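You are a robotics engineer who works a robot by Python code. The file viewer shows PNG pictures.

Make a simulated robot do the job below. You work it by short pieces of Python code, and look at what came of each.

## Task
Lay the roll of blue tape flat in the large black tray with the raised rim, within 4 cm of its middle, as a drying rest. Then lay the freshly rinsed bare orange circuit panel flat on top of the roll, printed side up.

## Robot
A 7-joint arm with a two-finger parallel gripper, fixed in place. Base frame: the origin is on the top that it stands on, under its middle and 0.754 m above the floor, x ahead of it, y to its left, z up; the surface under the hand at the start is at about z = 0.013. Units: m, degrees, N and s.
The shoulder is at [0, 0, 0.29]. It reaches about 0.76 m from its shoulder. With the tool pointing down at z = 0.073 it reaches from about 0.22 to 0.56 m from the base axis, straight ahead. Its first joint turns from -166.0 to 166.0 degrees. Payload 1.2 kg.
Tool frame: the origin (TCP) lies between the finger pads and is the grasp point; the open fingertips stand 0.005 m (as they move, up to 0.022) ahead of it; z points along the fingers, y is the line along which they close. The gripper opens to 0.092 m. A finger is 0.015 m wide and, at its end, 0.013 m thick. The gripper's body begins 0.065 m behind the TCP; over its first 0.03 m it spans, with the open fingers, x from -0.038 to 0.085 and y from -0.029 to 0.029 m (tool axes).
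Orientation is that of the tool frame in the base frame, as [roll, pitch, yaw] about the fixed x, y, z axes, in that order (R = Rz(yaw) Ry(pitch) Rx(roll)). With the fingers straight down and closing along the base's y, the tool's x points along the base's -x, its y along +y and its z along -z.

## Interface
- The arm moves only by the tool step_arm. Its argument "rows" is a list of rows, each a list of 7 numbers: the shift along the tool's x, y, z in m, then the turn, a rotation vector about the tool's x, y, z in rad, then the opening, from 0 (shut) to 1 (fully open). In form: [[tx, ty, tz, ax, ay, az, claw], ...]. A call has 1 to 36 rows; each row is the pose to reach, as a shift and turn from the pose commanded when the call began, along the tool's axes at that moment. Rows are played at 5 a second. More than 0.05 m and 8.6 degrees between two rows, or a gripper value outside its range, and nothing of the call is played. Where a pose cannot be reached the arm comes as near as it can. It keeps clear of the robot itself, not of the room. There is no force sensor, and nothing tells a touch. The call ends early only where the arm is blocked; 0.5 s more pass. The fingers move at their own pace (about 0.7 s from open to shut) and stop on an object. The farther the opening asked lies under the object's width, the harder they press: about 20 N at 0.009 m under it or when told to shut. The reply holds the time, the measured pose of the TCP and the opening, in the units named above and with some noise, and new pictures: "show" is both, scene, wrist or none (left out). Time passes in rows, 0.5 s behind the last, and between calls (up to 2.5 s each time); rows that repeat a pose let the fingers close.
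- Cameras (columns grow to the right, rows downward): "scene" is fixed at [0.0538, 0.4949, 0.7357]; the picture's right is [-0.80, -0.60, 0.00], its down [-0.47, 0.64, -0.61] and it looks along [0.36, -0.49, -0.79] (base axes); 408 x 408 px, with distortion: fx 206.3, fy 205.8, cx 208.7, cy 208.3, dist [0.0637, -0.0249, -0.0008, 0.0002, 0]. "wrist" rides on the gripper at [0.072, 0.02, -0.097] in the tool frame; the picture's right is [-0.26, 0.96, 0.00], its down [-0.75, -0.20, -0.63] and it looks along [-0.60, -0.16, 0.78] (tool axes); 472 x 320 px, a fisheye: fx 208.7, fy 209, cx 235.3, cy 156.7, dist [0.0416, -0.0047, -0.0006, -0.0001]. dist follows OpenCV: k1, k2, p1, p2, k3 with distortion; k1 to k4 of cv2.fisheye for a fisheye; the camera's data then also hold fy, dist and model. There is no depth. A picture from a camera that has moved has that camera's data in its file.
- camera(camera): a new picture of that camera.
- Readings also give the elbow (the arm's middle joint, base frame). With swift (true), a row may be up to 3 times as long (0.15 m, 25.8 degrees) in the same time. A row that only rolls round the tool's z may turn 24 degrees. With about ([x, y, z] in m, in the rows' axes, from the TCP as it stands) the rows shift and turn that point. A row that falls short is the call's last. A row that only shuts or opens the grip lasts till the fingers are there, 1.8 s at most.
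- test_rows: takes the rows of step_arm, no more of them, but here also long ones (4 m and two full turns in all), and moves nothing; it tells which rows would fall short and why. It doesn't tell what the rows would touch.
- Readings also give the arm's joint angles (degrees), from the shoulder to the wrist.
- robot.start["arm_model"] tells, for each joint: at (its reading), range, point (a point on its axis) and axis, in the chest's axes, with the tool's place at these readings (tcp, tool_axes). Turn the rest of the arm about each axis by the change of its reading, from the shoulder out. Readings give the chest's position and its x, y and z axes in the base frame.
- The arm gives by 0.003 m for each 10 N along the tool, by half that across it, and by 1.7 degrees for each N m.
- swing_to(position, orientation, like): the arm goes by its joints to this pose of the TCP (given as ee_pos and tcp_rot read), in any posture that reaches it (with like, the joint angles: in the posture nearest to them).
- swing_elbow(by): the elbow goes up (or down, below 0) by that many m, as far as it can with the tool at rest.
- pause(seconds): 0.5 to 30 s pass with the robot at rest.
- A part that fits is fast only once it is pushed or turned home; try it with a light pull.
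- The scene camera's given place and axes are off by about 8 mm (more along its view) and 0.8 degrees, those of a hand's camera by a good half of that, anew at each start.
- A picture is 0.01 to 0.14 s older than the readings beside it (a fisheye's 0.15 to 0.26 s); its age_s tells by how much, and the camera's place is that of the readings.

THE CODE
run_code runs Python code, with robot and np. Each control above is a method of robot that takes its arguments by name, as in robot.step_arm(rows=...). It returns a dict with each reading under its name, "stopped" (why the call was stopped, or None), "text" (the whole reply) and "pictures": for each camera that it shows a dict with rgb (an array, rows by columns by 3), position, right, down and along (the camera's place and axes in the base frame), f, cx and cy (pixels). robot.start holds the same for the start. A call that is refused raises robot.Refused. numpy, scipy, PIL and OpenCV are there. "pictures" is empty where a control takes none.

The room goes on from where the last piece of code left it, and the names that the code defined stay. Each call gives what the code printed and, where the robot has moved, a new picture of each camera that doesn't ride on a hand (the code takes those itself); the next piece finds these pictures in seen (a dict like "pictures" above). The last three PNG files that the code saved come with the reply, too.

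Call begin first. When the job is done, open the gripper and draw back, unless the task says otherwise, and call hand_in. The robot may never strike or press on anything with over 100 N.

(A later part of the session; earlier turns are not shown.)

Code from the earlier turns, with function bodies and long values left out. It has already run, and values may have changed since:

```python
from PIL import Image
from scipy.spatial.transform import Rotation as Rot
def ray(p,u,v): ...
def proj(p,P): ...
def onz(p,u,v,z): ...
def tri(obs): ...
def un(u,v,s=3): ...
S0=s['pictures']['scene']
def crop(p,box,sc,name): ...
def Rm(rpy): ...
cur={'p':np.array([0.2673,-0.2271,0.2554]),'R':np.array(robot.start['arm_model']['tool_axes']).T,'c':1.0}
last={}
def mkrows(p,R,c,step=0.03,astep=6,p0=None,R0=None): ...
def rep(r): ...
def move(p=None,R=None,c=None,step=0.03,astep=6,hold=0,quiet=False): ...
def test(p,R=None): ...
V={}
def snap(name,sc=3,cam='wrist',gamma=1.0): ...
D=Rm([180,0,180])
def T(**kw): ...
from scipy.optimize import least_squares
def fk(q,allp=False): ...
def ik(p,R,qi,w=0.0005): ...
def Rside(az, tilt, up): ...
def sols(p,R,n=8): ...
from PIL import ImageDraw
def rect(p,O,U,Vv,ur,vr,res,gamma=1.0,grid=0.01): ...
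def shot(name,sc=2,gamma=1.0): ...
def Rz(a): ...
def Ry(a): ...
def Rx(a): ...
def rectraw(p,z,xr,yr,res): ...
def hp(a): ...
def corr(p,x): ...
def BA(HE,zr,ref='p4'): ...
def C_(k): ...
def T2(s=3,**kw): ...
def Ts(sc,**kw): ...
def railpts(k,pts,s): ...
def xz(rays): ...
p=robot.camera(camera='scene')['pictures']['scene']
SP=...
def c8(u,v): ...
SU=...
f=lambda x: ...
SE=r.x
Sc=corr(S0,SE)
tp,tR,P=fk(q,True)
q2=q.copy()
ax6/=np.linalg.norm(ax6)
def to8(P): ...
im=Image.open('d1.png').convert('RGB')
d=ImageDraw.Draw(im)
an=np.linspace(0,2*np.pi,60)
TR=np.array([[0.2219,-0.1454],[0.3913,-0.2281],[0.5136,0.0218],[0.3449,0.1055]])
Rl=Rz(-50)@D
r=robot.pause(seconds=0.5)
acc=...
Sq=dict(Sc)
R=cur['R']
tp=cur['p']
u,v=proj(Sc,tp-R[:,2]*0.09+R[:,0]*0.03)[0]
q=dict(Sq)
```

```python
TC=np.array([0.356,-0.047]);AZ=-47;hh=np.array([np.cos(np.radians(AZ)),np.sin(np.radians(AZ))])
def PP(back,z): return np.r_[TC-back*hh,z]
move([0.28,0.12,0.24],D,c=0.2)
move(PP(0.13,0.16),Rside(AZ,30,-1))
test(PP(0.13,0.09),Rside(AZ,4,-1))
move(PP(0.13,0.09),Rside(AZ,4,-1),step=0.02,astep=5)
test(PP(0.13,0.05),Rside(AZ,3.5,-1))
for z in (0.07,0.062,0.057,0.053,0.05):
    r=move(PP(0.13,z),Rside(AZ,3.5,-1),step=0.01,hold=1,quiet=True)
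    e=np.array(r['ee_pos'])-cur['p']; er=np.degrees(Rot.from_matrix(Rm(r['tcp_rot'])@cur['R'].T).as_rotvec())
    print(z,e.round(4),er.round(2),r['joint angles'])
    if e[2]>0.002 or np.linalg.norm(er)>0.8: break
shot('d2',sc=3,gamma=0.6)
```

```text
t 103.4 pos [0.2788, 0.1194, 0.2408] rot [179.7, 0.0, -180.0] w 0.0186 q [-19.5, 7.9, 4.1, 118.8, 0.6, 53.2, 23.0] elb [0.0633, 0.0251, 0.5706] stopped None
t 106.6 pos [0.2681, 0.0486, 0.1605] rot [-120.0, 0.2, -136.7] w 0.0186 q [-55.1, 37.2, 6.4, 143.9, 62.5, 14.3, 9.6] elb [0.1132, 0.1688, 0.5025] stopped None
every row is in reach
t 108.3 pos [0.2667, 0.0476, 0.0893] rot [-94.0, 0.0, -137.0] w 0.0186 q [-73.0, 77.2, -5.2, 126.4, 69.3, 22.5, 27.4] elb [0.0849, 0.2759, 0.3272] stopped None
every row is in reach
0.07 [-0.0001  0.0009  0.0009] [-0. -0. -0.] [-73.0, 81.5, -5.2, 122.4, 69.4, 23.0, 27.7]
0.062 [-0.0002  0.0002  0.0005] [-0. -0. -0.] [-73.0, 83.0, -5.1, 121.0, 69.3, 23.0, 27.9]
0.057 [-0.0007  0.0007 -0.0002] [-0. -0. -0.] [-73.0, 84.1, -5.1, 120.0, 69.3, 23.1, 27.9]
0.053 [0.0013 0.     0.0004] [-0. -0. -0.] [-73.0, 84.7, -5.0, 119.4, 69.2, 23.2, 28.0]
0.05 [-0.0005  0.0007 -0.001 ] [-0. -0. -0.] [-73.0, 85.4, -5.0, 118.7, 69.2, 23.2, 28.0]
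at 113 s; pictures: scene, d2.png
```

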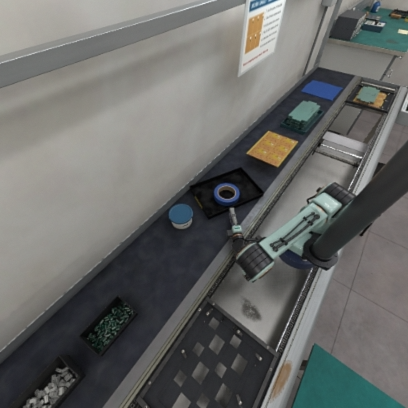

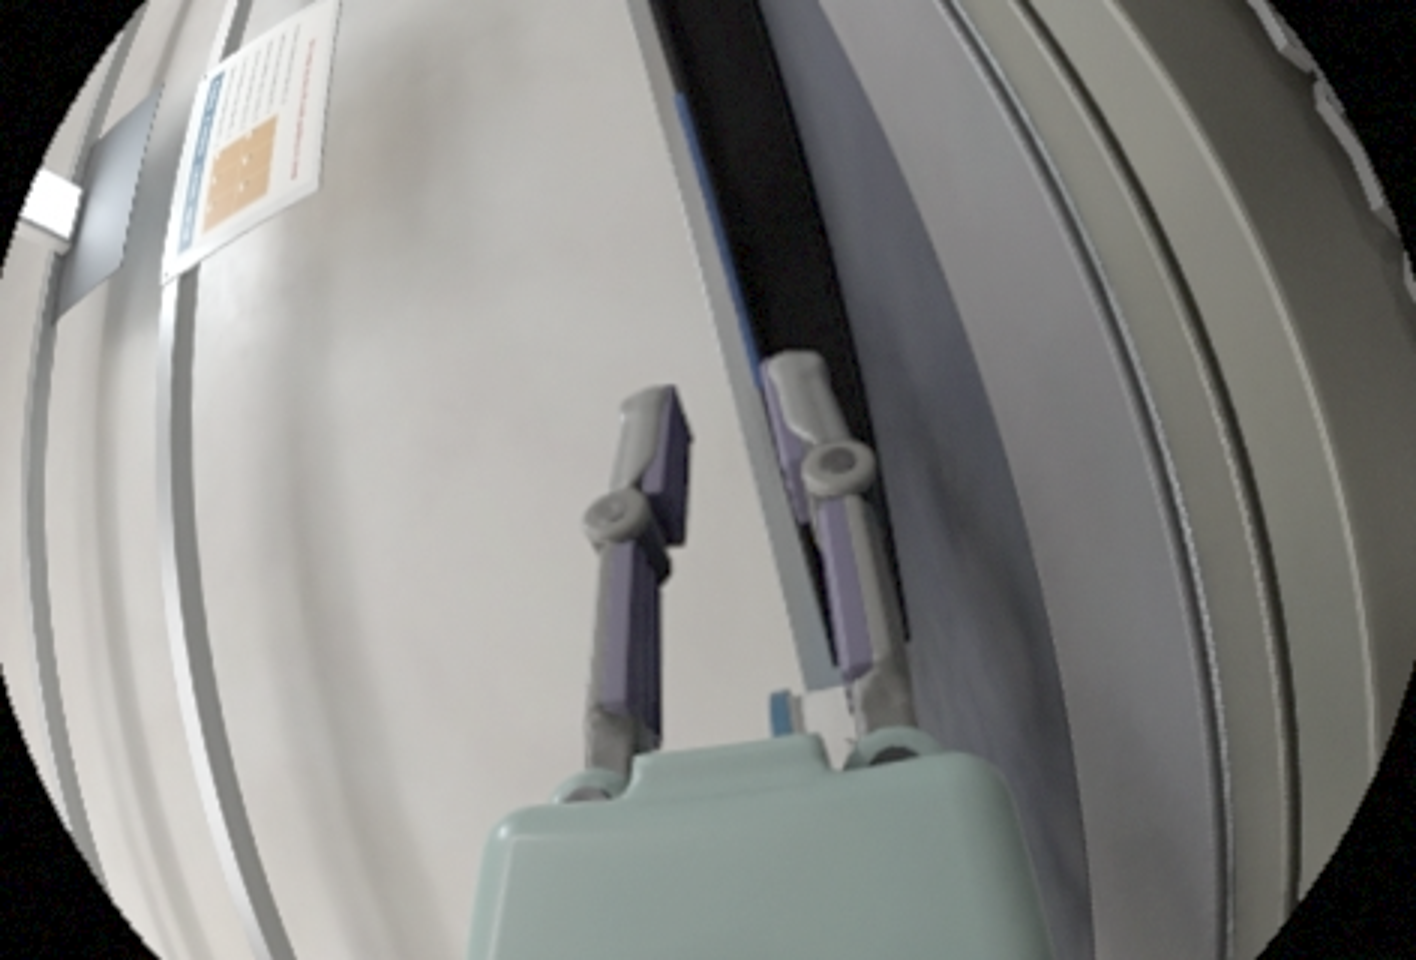

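```python
P=np.array([onz(C_('q3'),*un(*q),0.012)[:2] for q in [(882,101),(903,130),(916,170),(919,205),(914,230)]]+[onz(C_('a6'),*un(*q),0.012)[:2] for q in [(10,465),(45,500),(64,540)]]+[onz(C_('a5'),*un(*q),0.012)[:2] for q in [(45,398),(85,432),(108,480)]])
print(P.round(3));A=np.c_[2*P,np.ones(len(P))];x=np.linalg.lstsq(A,(P**2).sum(1),rcond=None)[0];print(x[:2],np.sqrt(x[2]+x[0]**2+x[1]**2))
move(PP(0.13,0.10),Rside(AZ,6,-1),step=0.02)
move([0.30,0.0,0.16],Rside(-70,15,-1),c=0.4)
test([0.321,-0.245,0.13],Rside(-90,10,-1))
move([0.321,-0.10,0.16],Rside(-90,15,-1))
move([0.321,-0.245,0.13],Rside(-90,10,-1))
move([0.321,-0.25,0.095],Rside(-90,7,-1),step=0.012); shot('e1',sc=3,gamma=0.7)
```

```text
[[ 0.289 -0.403]
 [ 0.3   -0.386]
 [ 0.316 -0.378]
 [ 0.331 -0.38 ]
 [ 0.345 -0.389]
 [ 0.304 -0.373]
 [ 0.324 -0.366]
 [ 0.344 -0.378]
 [ 0.293 -0.387]
 [ 0.317 -0.374]
 [ 0.343 -0.384]]
[ 0.31928817 -0.39781066] 0.027218681051743344
t 113.8 pos [0.2671, 0.0484, 0.0994] rot [-96.3, 0.2, -137.0] w 0.0186 q [-72.4, 73.3, -5.0, 129.3, 68.3, 21.2, 27.2] elb [0.0894, 0.2699, 0.3478] stopped None
t 115.3 pos [0.3001, -0.0008, 0.1599] rot [-104.9, -0.1, -159.9] w 0.0367 q [-58.1, 54.2, -14.2, 124.8, 62.4, 29.4, 6.3] elb [0.1426, 0.2092, 0.4346] stopped None
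every row is in reach
t 116.7 pos [0.3198, -0.0993, 0.1596] rot [-104.9, -0.1, 179.9] w 0.0367 q [-41.5, 58.3, -22.8, 115.2, 58.0, 33.0, -0.3] elb [0.2026, 0.1658, 0.4184] stopped None
t 118.4 pos [0.3191, -0.2465, 0.1298] rot [-100.1, -0.3, 179.9] w 0.0367 q [-22.8, 70.1, -30.4, 114.1, 51.1, 10.8, 2.9] elb [0.2667, 0.0959, 0.3653] stopped None
t 119.5 pos [0.32, -0.2491, 0.0949] rot [-97.1, 0.2, 179.8] w 0.0367 q [-21.7, 79.1, -28.7, 108.5, 53.3, 12.3, 7.2] elb [0.2742, 0.0922, 0.3205] stopped None
at 120 s; pictures: scene, e1.png
```

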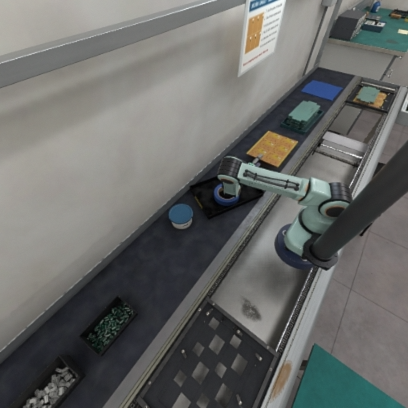

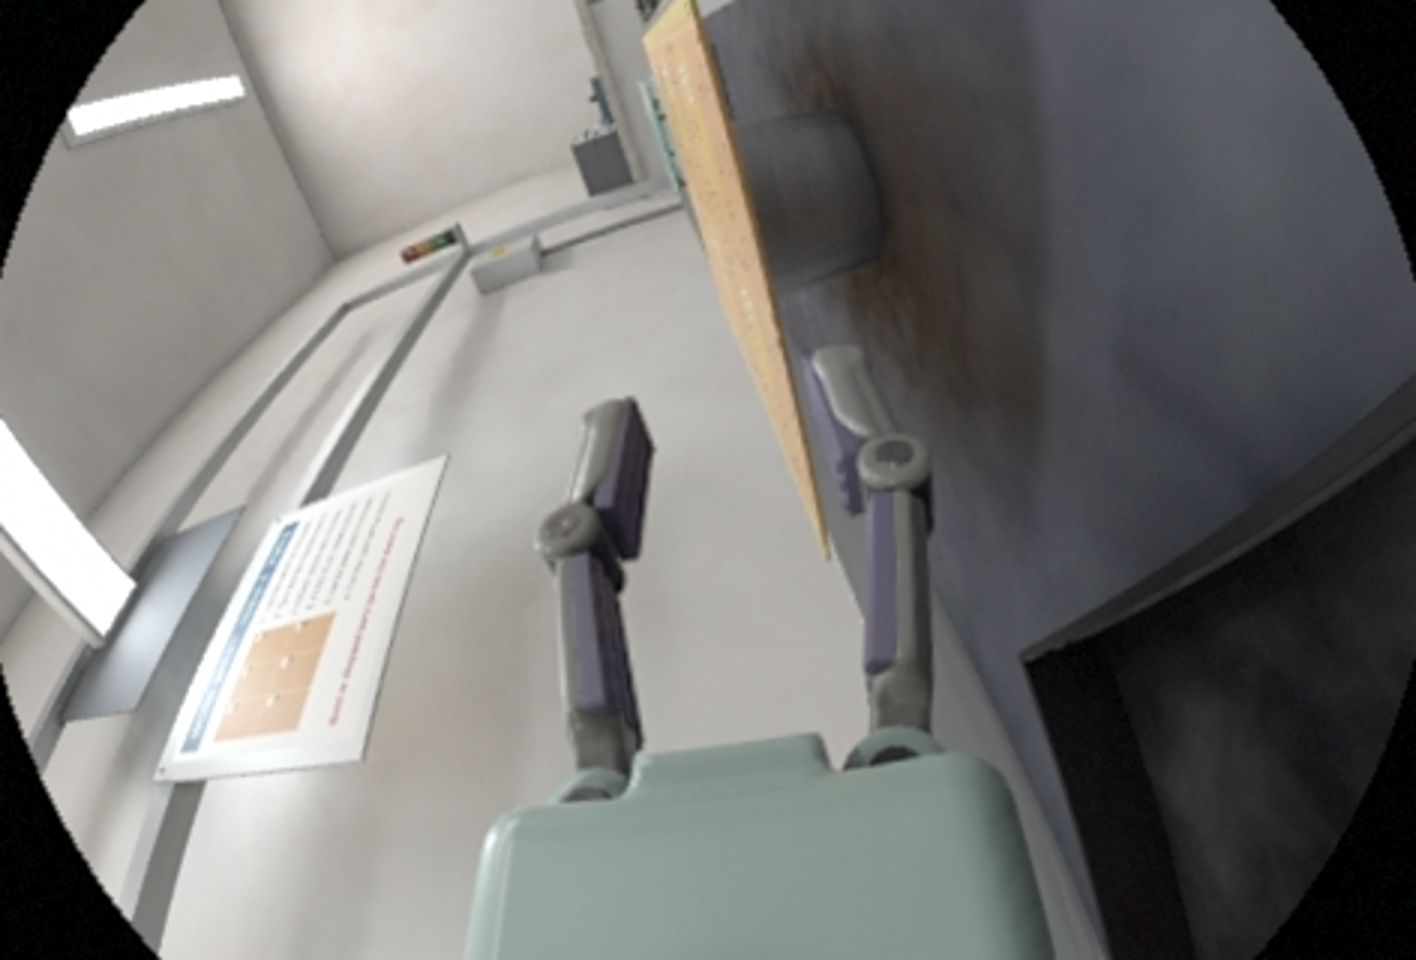

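```python
RP=Rside(-90,4,-1)
move([0.321,-0.255,0.0825],RP,step=0.008,astep=2); shot('e2',sc=3,gamma=0.7)
PC=np.array([[0.236,-0.291],[0.4055,-0.291],[0.4055,-0.528],[0.236,-0.528]])
def overlay(k,sets,name,box=None,sc=3,gamma=0.7,z=2):
    a=(255*(V[k]['rgb']/255.)**gamma).astype(np.uint8);im=Image.fromarray(a).resize((472*sc*z,320*sc*z),Image.BICUBIC);d=ImageDraw.Draw(im)
    for P,col in sets:
        for u,v in (proj(C_(k),P)+.5)*sc*z: d.ellipse([u-1.5,v-1.5,u+1.5,v+1.5],fill=col)
    if box: im=im.crop([b*z for b in box])
    im.save(name)
def poly(Q,n=25): return np.concatenate([np.linspace(Q[i],Q[(i+1)%len(Q)],n) for i in range(len(Q))])
overlay('e2',[(poly(np.c_[PC,np.full(4,0.073)]),(255,0,0))],'c1.png',(520,0,980,640))
```

```text
t 121.2 pos [0.3194, -0.2555, 0.0817] rot [-94.2, 0.1, 179.8] w 0.0367 q [-21.2, 84.2, -28.8, 104.6, 55.2, 13.8, 8.4] elb [0.2766, 0.0914, 0.2971] stopped None
at 122 s; pictures: scene, e2.png, c1.png
```

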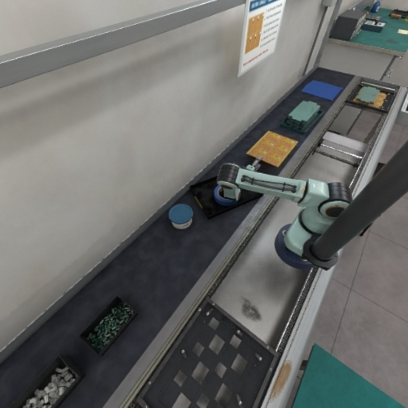

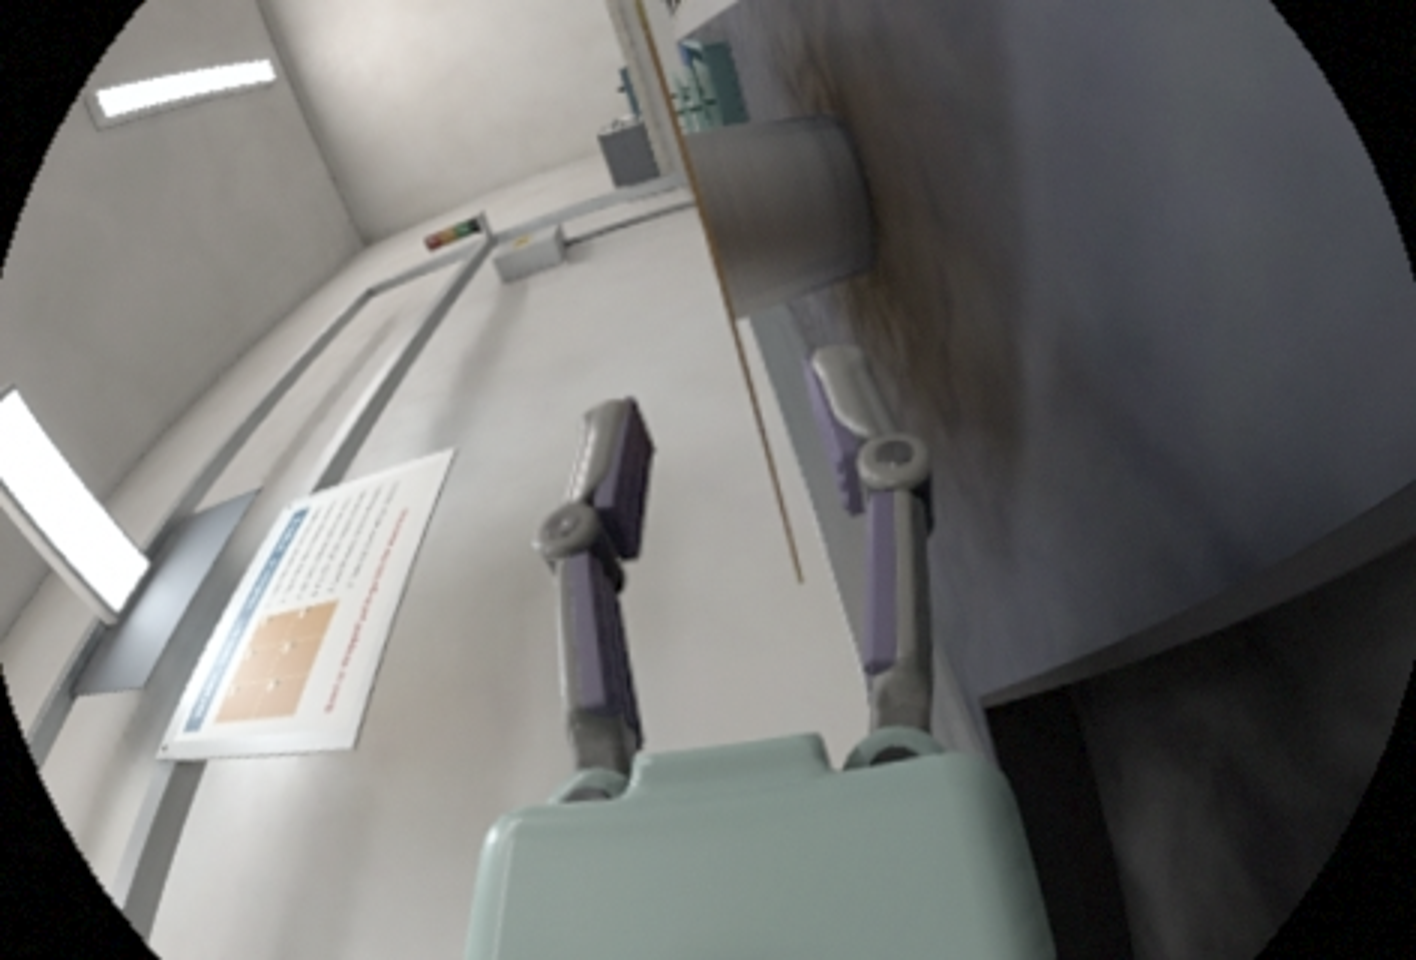

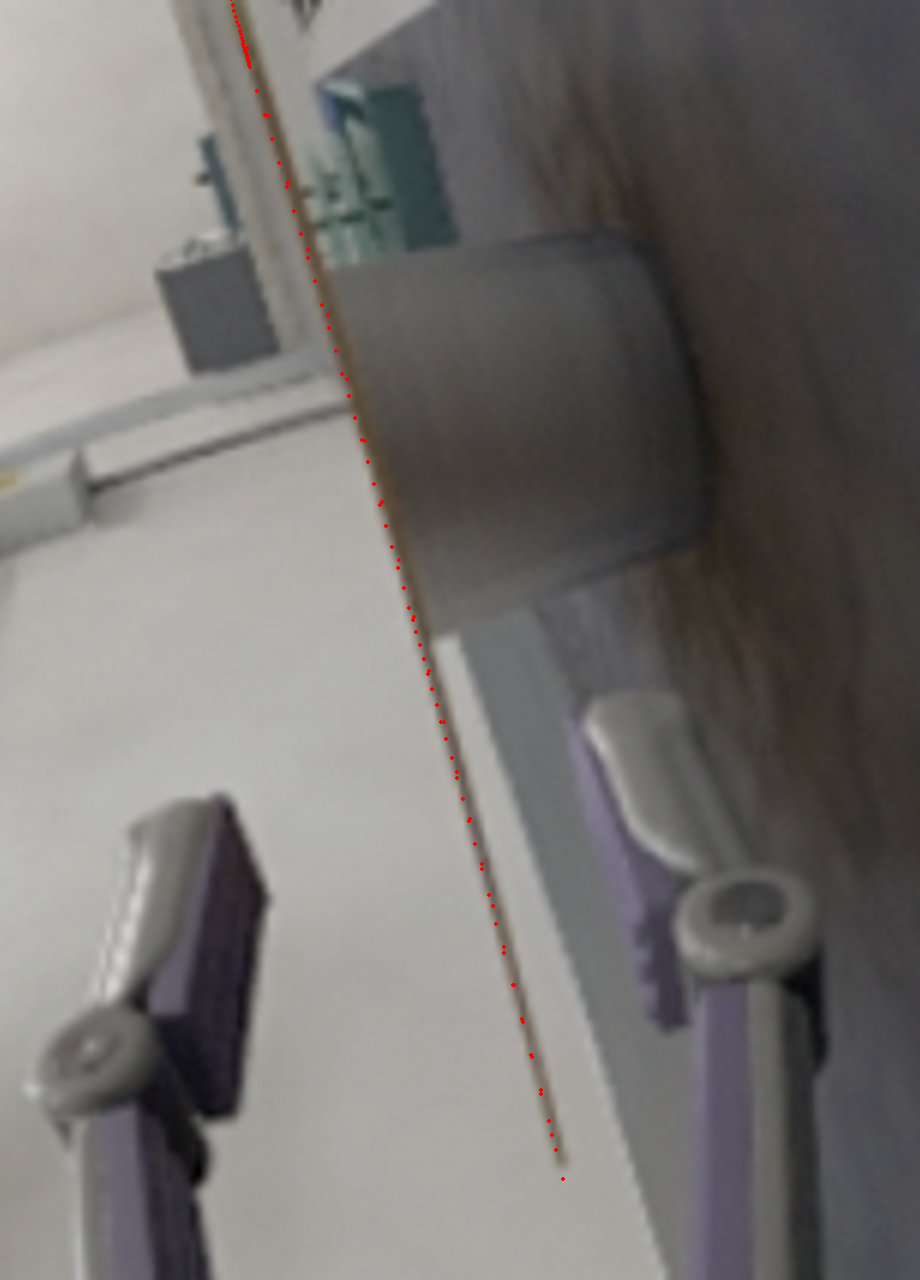

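```python
move([0.3215,-0.304,0.0828],RP,step=0.01); shot('e3')
def grip(c1,dc=0.05,hold=2):
    c0=cur['c'];n=int(max(1,round(abs(c1-c0)/dc)))
    rows=[[0,0,0,0,0,0,float(c0+(c1-c0)*i/n)] for i in range(1,n+1)];rows+=[rows[-1]]*hold
    r=robot.step_arm(rows=rows,show='none');cur['c']=c1;last['r']=r;rep(r);return r
grip(0.1); shot('e4')
grip(0.0,hold=3); shot('e5')
```

```text
t 123.4 pos [0.3212, -0.3061, 0.0809] rot [-94.2, 0.0, 179.8] w 0.0367 q [-14.8, 86.1, -32.8, 101.7, 52.1, 8.1, 6.7] elb [0.2859, 0.0611, 0.2826] stopped None
t 125.9 pos [0.3212, -0.3062, 0.081] rot [-94.2, 0.1, 179.8] w 0.0097 q [-14.8, 86.1, -32.8, 101.7, 52.1, 8.1, 6.7] elb [0.2854, 0.0589, 0.285] stopped None
t 128.5 pos [0.3212, -0.3063, 0.0808] rot [-94.2, 0.1, 179.8] w 0.0016 q [-14.8, 86.2, -32.8, 101.7, 52.1, 8.1, 6.7] elb [0.2866, 0.0595, 0.2845] stopped None
at 129 s; pictures: scene, e3.png, e4.png, e5.png
```

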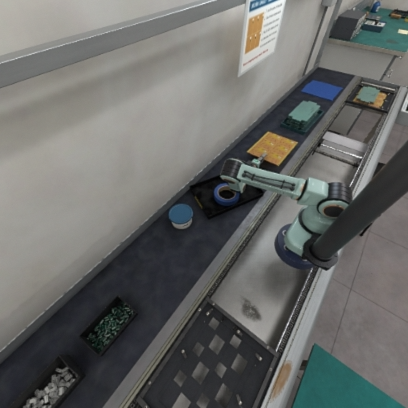

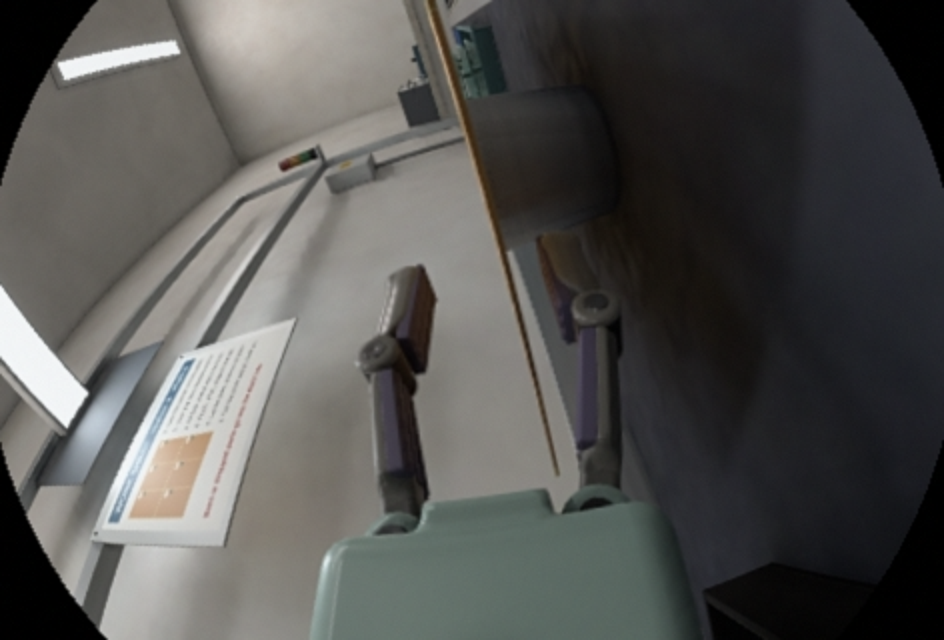

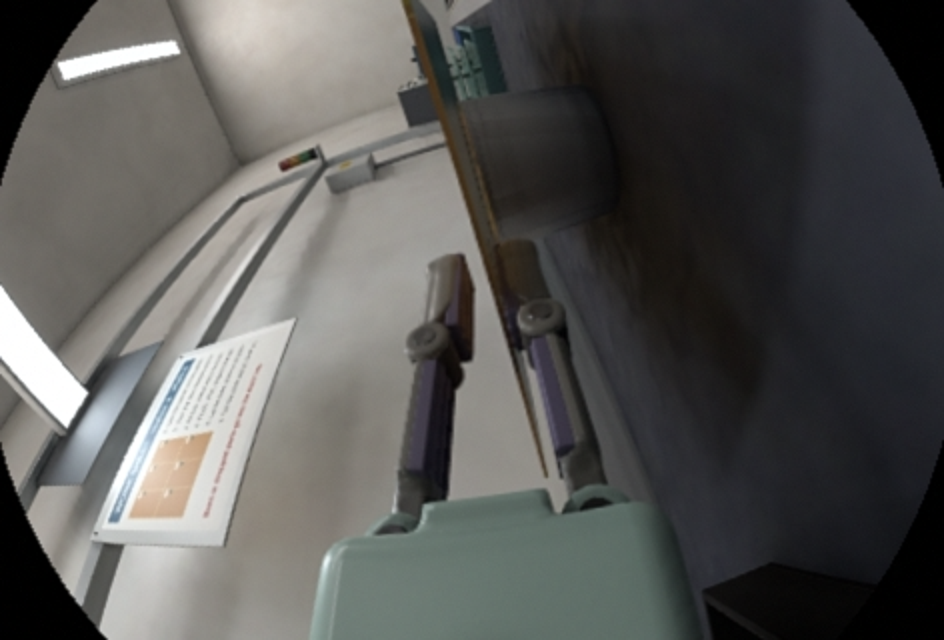

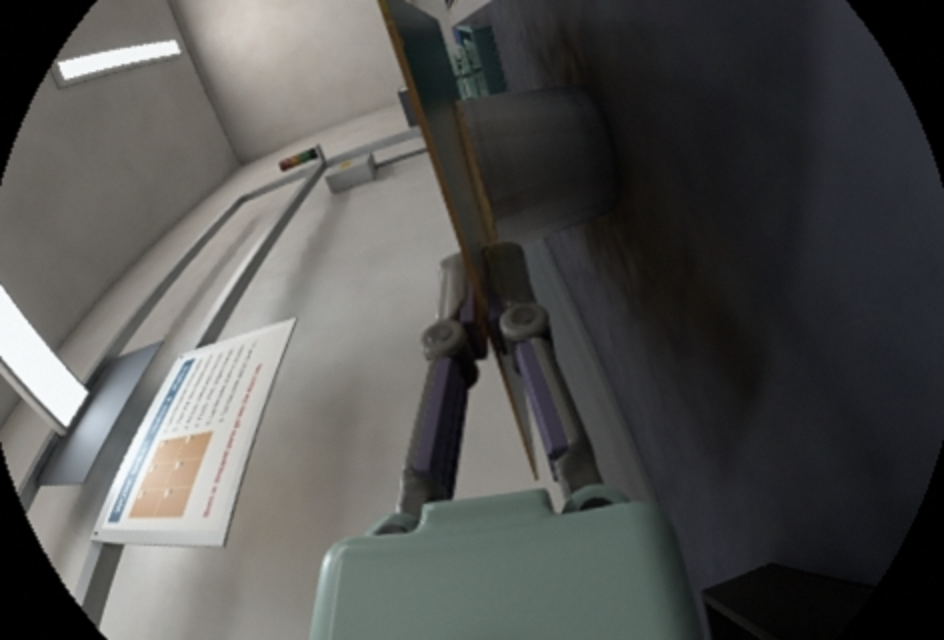

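```python
GP=(np.array(last['r']['ee_pos']),Rm(last['r']['tcp_rot']))
move([0.3215,-0.304,0.10],RP,step=0.004); shot('f1')
# panel in tool frame: near edge at z=-0.0153
def panel_tool(sag=0.0,z0=-0.0153,x0=0.0,yaw=0.0,roll=0.0):
    Q=np.array([[0.085,0,0],[-0.085,0,0],[-0.085,0,0.237],[0.085,0,0.237]])+[x0,0,z0]
    return Q@(Ry(yaw)@Rx(-sag)@Rz(roll)).T
def panel_world(k,**kw):
    p,R=V[k]['tcp'];return p+panel_tool(**kw)@R.T
move([0.3215,-0.304,0.125],RP,step=0.006); robot.pause(seconds=1.5); shot('f2')
overlay('f2',[(poly(panel_world('f2')),(255,0,0))],'c1.png',(480,0,980,760),gamma=0.55)
```

```text
t 130.7 pos [0.3212, -0.3026, 0.1001] rot [-94.3, 0.1, 179.8] w 0.0016 q [-15.4, 82.9, -33.7, 104.3, 51.5, 7.2, 5.5] elb [0.2866, 0.0604, 0.303] stopped None
t 132.7 pos [0.3204, -0.3042, 0.1243] rot [-94.3, 0.0, 179.8] w 0.0016 q [-16.2, 78.8, -35.1, 107.3, 50.9, 6.3, 3.6] elb [0.2859, 0.0616, 0.3205] stopped None
at 135 s; pictures: scene, f1.png, f2.png, c1.png
```

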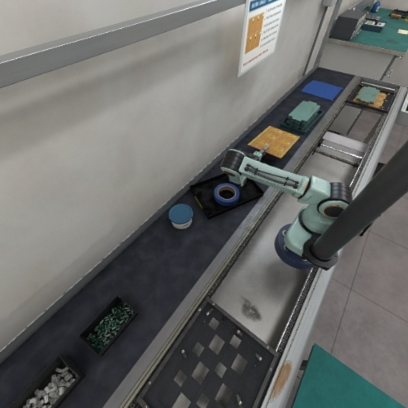

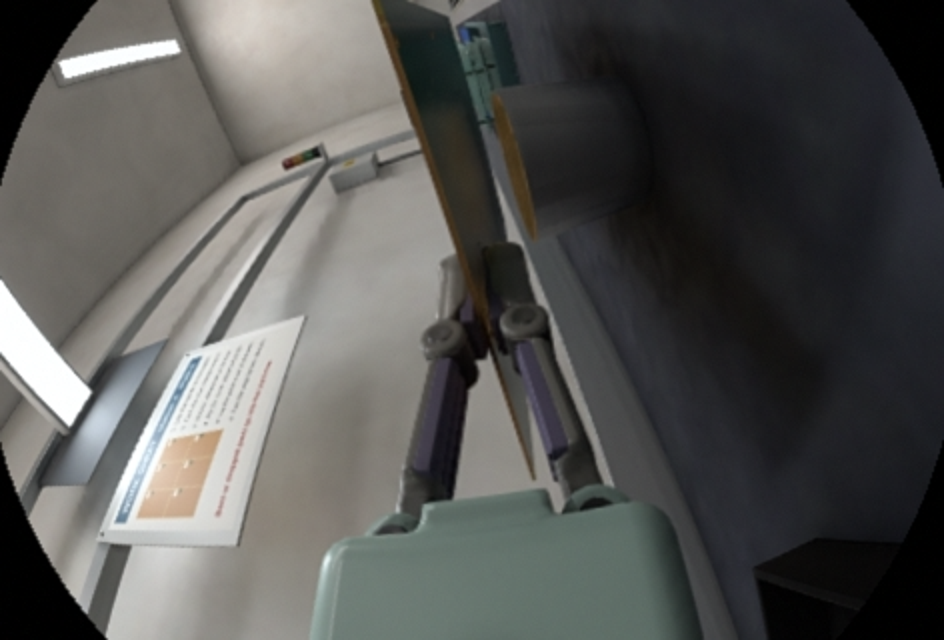

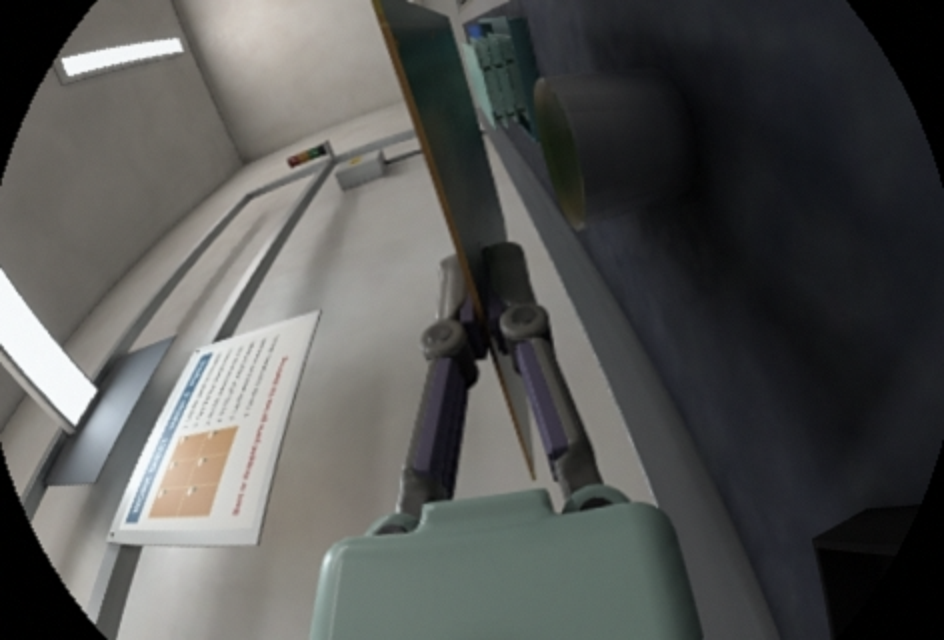

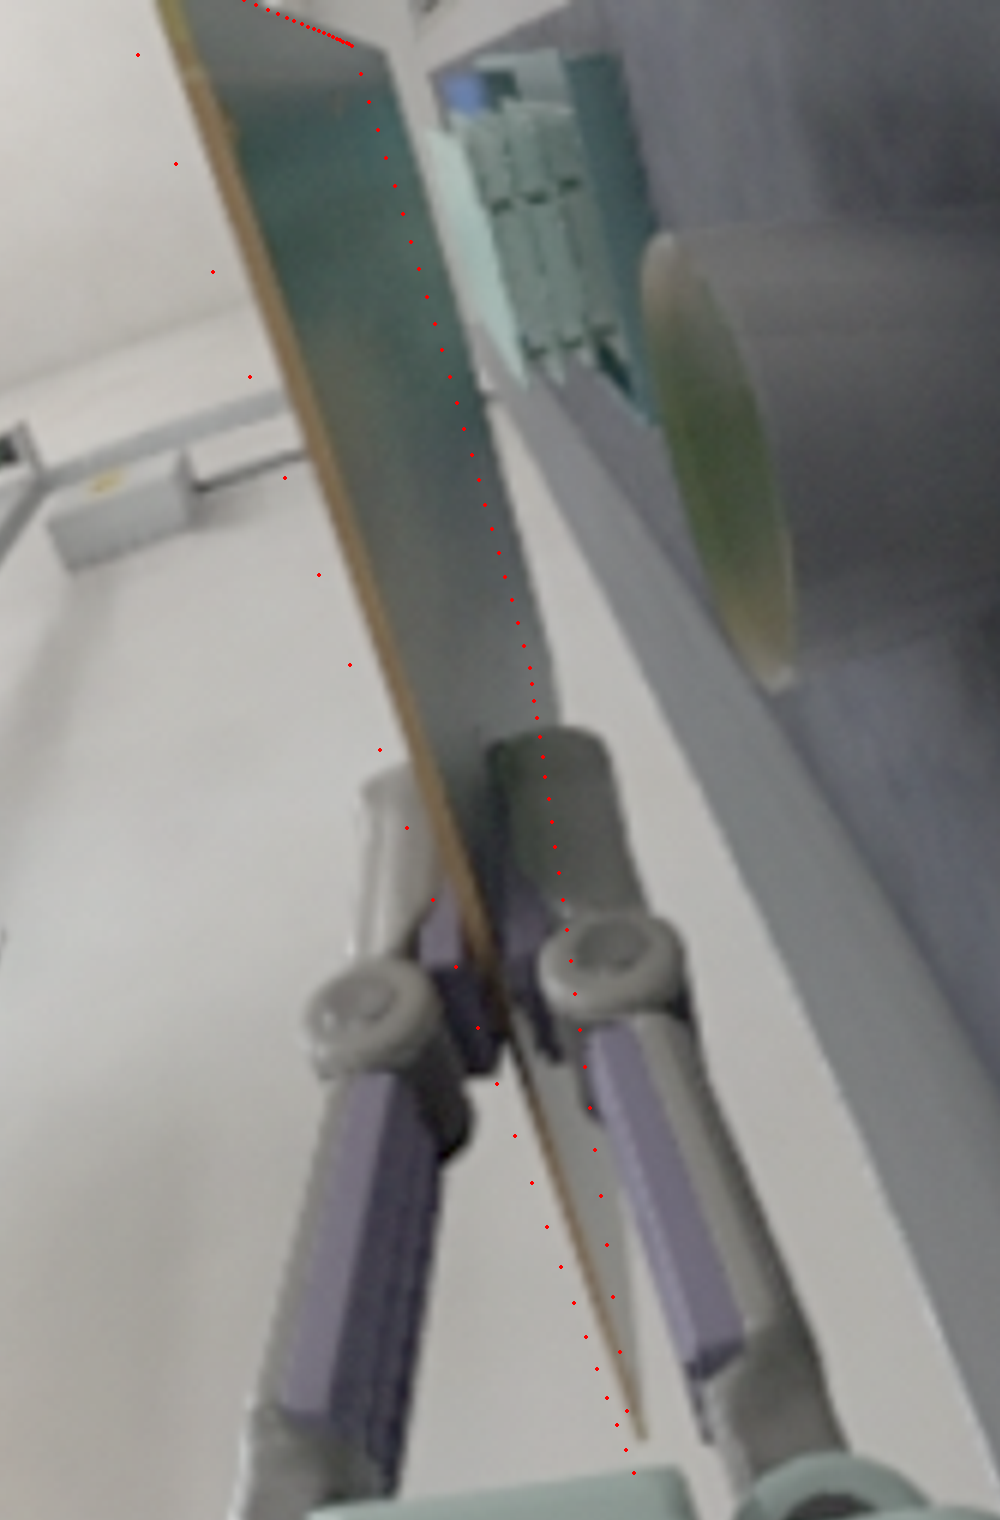

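```python
def c6(u,v): return np.array([(u+960+.5)/6-.5,(v+.5)/6-.5])
near=[c6(*q) for q in [(172,0),(216,130),(275,320),(330,475),(385,655),(440,820),(530,1090),(600,1300)]]
cor_far=c6(386,52);cor_near=c6(645,1440)
far=[c6(*q) for q in [(410,130),(462,320),(510,500),(552,670)]];side=[c6(*q) for q in [(638,1300),(628,1170)]];side2=[c6(260,0)]
def pt(x):
    Q=np.array([[0.085,0,0],[-0.085,0,0],[-0.085,0,0.237],[0.085,0,0.237]])+[0,0,x[0]]
    return Q@(Ry(x[4])@Rx(-x[2])@Rz(x[3])).T+[x[5],x[1],0]
def dl(pts,A,B,cam):
    L=proj(cam,np.linspace(A,B,600));return [np.min(np.linalg.norm(L-p,axis=1)) for p in pts]
def f(x):
    p,R=V['f2']['tcp'];Q=p+pt(x)@R.T;cam=C_('f2')
    return np.r_[dl(near,Q[0],Q[1],cam),dl(far,Q[2],Q[3],cam),dl(side,Q[1],Q[2],cam),dl(side2,Q[0],Q[3],cam),proj(cam,Q[3])[0]-cor_far,proj(cam,Q[1])[0]-cor_near,x[4]/1,x[5]/0.002]
r=least_squares(f,[-0.013,0.002,0,0,0,0],x_scale=[.001,.001,1,1,1,.001],diff_step=None);PX=r.x;print(PX.round(4),r.fun.round(1))
p=robot.camera(camera='scene')['pictures']['scene'];q=dict(Sc);q['rgb']=p['rgb']
pp,R=V['f2']['tcp'];Q=pp+pt(PX)@R.T;print(Q.round(4))
im=Image.fromarray(p['rgb']).crop((220,110,310,190)).resize((1080,960),Image.BICUBIC);d=ImageDraw.Draw(im)
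for u,v in (proj(Sc,poly(Q))-[220,110]+.5)*12: d.ellipse([u-2,v-2,u+2,v+2],fill=(255,0,0))
im.save('c1.png')
# path check
path=[([0.3215,-0.304,0.135],-90),([0.315,-0.05,0.135],-90),([0.30,0.03,0.13],-72),(PP(0.112,0.12),AZ)]
rows=[]
for p_,az in path:
    R=Rside(az,3,-1);rows.append([*(cur['R'].T@(np.array(p_)-cur['p'])),*Rot.from_matrix(cur['R'].T@R).as_rotvec(),0.0]);print((np.array(p_)+pt(PX)@R.T).round(3).tolist())
R=Rside(AZ,3,-1);rows.append([*(cur['R'].T@(PP(0.112,0.05)-cur['p'])),*Rot.from_matrix(cur['R'].T@R).as_rotvec(),0.0])
print(robot.test_rows(rows=[[float(a) for a in r_] for r_ in rows])['text'])
```

```text
[-9.4000e-03  2.1000e-03  1.1992e+00 -2.1470e-01 -6.8940e-01 -1.1000e-03] [ 0.5  0.5  0.4  0.1  0.7  0.6  0.4  0.2  0.3  0.2  0.4  0.9  0.9  1.6
  0.1 -0.1  0.2  0.3  0.3 -0.7 -0.5]
[[ 0.2365 -0.2955  0.1234]
 [ 0.4065 -0.2939  0.1232]
 [ 0.4086 -0.5298  0.1005]
 [ 0.2386 -0.5314  0.1007]]
[[0.237, -0.296, 0.134], [0.407, -0.293, 0.133], [0.41, -0.53, 0.116], [0.24, -0.532, 0.116]]
[[0.231, -0.042, 0.134], [0.401, -0.039, 0.133], [0.404, -0.276, 0.116], [0.234, -0.278, 0.116]]
[[0.217, 0.012, 0.129], [0.379, 0.067, 0.128], [0.454, -0.157, 0.111], [0.293, -0.212, 0.111]]
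[[0.212, -0.016, 0.119], [0.335, 0.101, 0.118], [0.499, -0.07, 0.101], [0.376, -0.187, 0.101]]
every row is in reach
at 135 s; pictures: scene, c1.png
```

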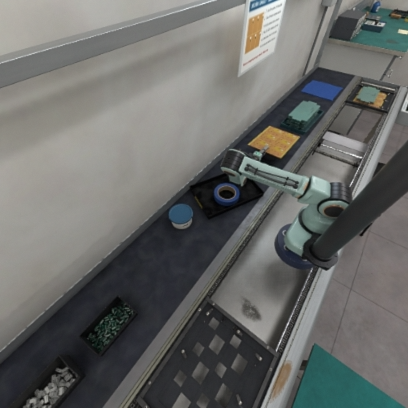

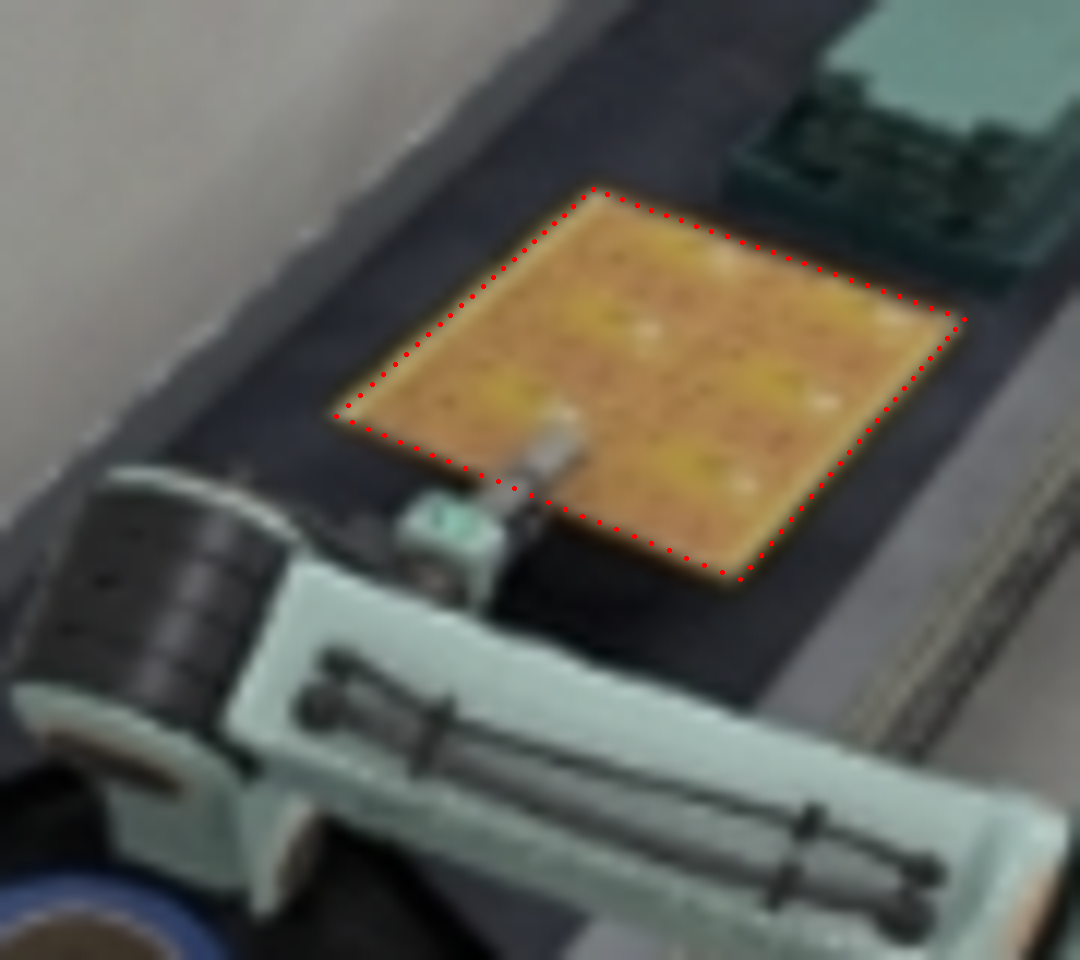

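```python
move([0.3215,-0.304,0.135],Rside(-90,3,-1),step=0.006)
move([0.315,-0.05,0.135],Rside(-90,3,-1),step=0.014)
move([0.30,0.03,0.13],Rside(-72,3,-1),step=0.012,astep=2.5)
RL=Rside(AZ,2.2,-1)
move(PP(0.114,0.115),RL,step=0.01,astep=2.5); shot('h1',sc=3,gamma=0.7)
def scene_ov(name,sets,box=(180,150,290,250),sc=10):
    acc=np.mean([robot.camera(camera='scene')['pictures']['scene']['rgb'].astype(float) for i in range(3)],0)
    im=Image.fromarray((255*(acc/255.)**0.7).astype(np.uint8)).crop(box);im=im.resize((im.width*sc,im.height*sc),Image.BICUBIC);d=ImageDraw.Draw(im)
    for P,col in sets:
        for u,v in (proj(Sc,P)-box[:2]+.5)*sc: d.ellipse([u-2,v-2,u+2,v+2],fill=col)
    im.save(name)
def held(k): p,R=V[k]['tcp'];return p+pt(PX)@R.T
print(held('h1').round(3),held('h1').mean(0))
scene_ov('c1.png',[(poly(held('h1')),(255,0,0))])
```

```text
t 135.6 pos [0.3214, -0.3026, 0.1335] rot [-93.2, -0.2, 179.8] w 0.0016 q [-16.7, 78.1, -35.8, 108.0, 51.5, 6.3, 3.1] elb [0.2815, 0.0664, 0.3272] stopped None
t 140.0 pos [0.3153, -0.0496, 0.1334] rot [-93.2, -0.2, 179.8] w 0.0016 q [-49.6, 73.3, -21.7, 104.2, 68.1, 44.7, -1.8] elb [0.192, 0.2092, 0.3485] stopped None
t 142.1 pos [0.2996, 0.0305, 0.1294] rot [-93.2, 0.1, -162.4] w 0.0016 q [-63.9, 71.7, -15.9, 110.0, 69.8, 40.7, 4.1] elb [0.1344, 0.2501, 0.3537] stopped None
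t 144.8 pos [0.2787, 0.037, 0.1148] rot [-92.3, -0.1, -137.2] w 0.0016 q [-72.0, 74.1, -8.1, 129.8, 69.6, 20.5, 26.1] elb [0.0932, 0.2715, 0.3401] stopped None
[[ 0.211 -0.014  0.114]
 [ 0.335  0.103  0.113]
 [ 0.497 -0.068  0.099]
 [ 0.374 -0.185  0.099]] [ 0.3543831  -0.04102118  0.10620638]
at 145 s; pictures: scene, h1.png, c1.png
```

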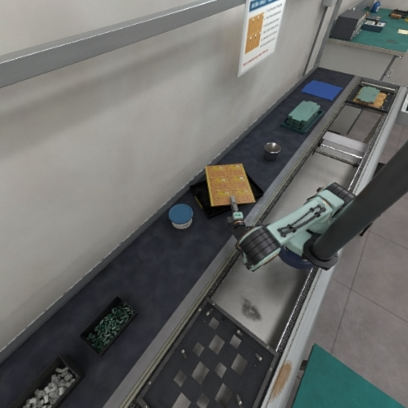

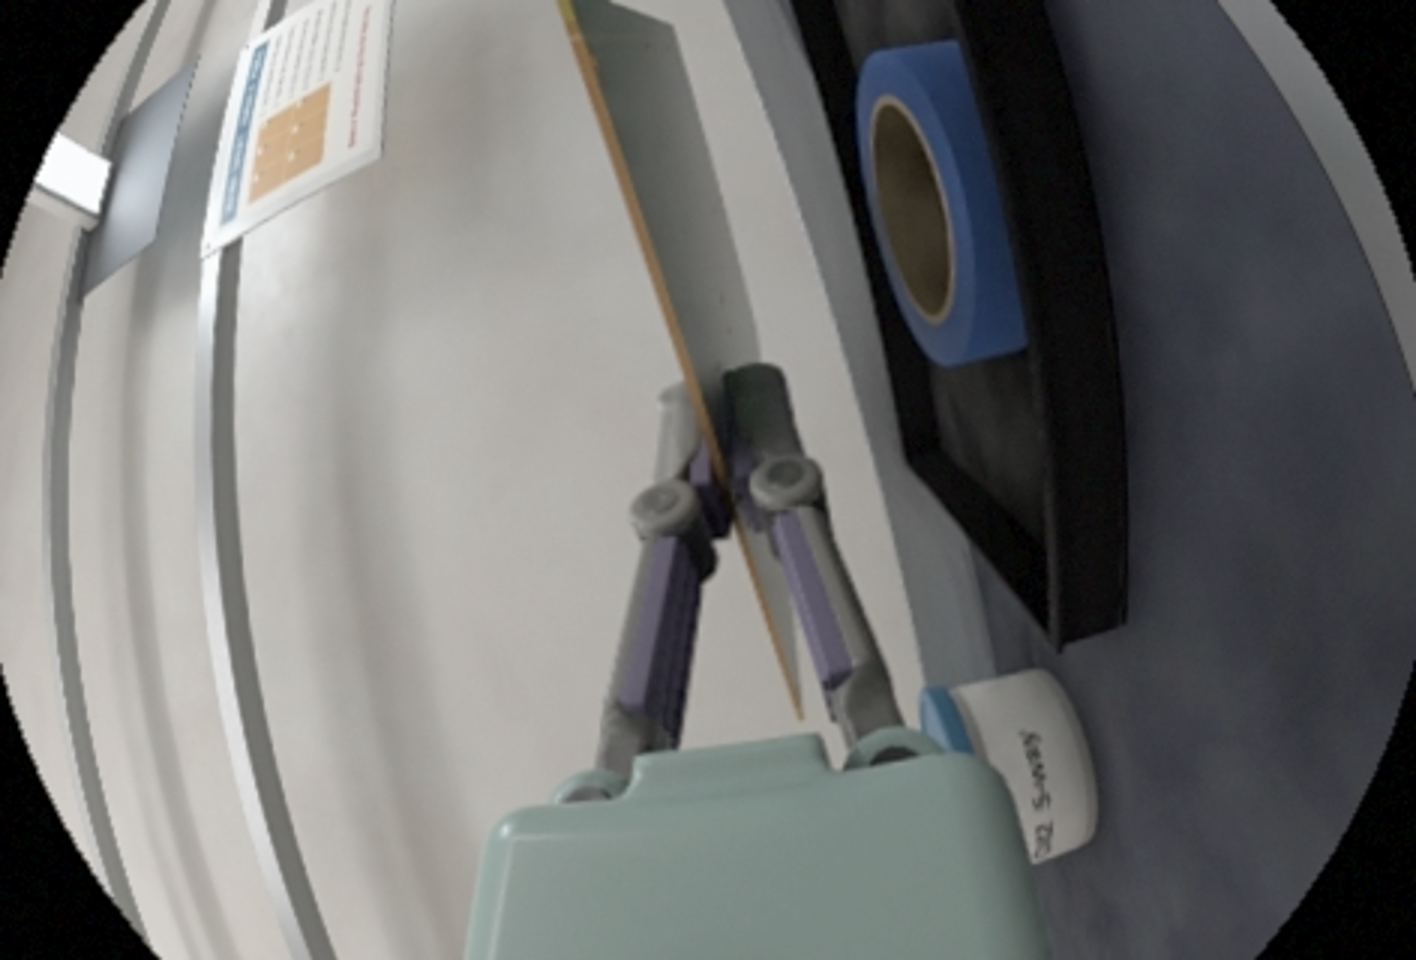

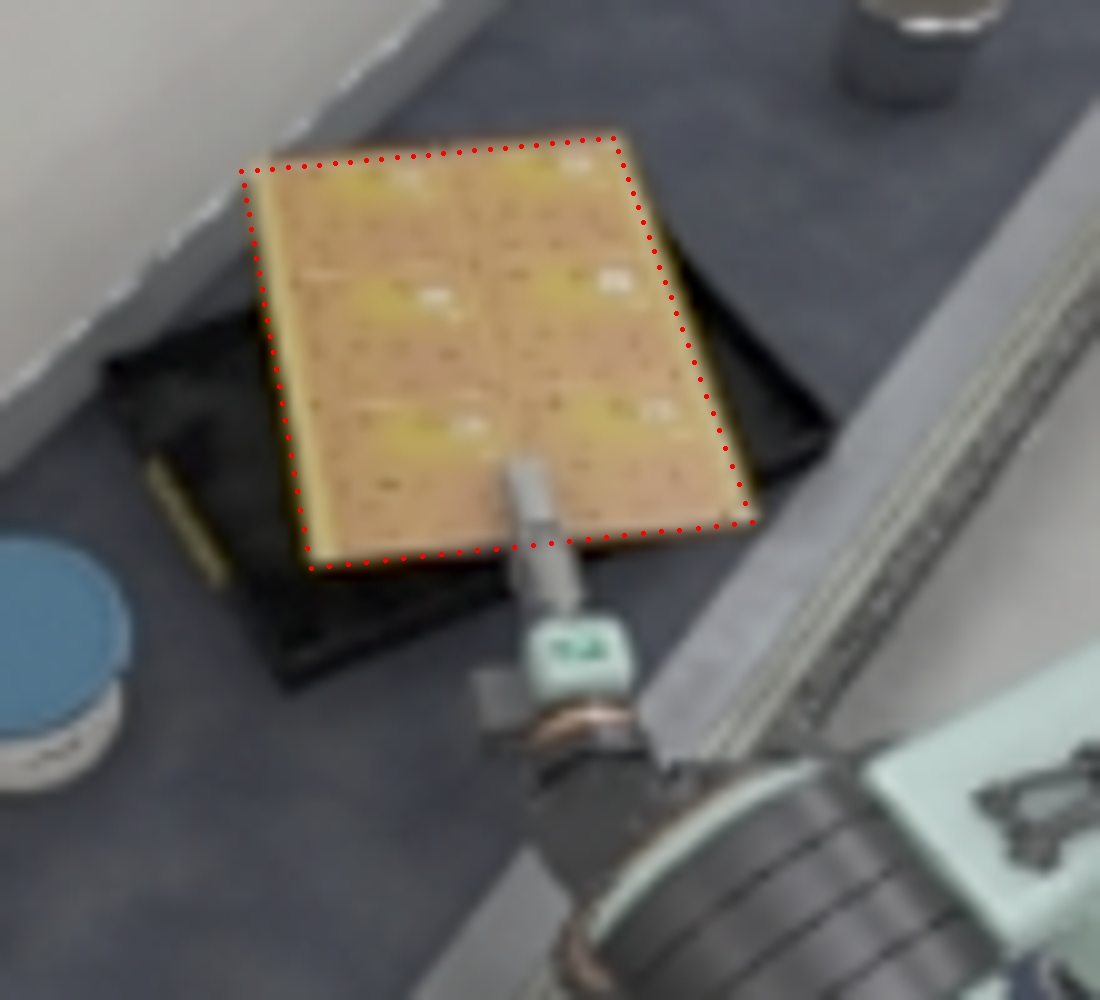

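```python
move(PP(0.115,0.07),RL,step=0.007)
move(PP(0.115,0.058),RL,step=0.004,hold=1); shot('h2',sc=3,gamma=0.6)
print(held('h2').round(4))
an=np.linspace(0,2*np.pi,80);ring=np.c_[TC[0]+0.056*np.cos(an),TC[1]+0.056*np.sin(an),np.full(80,0.0395)]
overlay('h2',[(poly(held('h2')),(255,0,0)),(ring,(0,255,255)),(poly(np.c_[TR,np.full(4,0.036)]),(0,255,0))],'c1.png',(540,0,1000,740),gamma=0.55)
```

```text
t 147.3 pos [0.2774, 0.0377, 0.0701] rot [-92.3, -0.1, -137.2] w 0.0016 q [-71.7, 83.0, -7.0, 122.3, 69.1, 21.2, 28.1] elb [0.0941, 0.2778, 0.2964] stopped None
t 148.6 pos [0.2769, 0.0373, 0.0589] rot [-92.3, -0.1, -137.2] w 0.0016 q [-71.7, 85.4, -6.9, 120.0, 69.1, 21.5, 28.2] elb [0.0956, 0.2773, 0.2804] stopped None
[[ 0.2096 -0.0136  0.0576]
 [ 0.3329  0.1034  0.0567]
 [ 0.4957 -0.0682  0.0422]
 [ 0.3724 -0.1853  0.0431]]
at 149 s; pictures: scene, h2.png, c1.png
```

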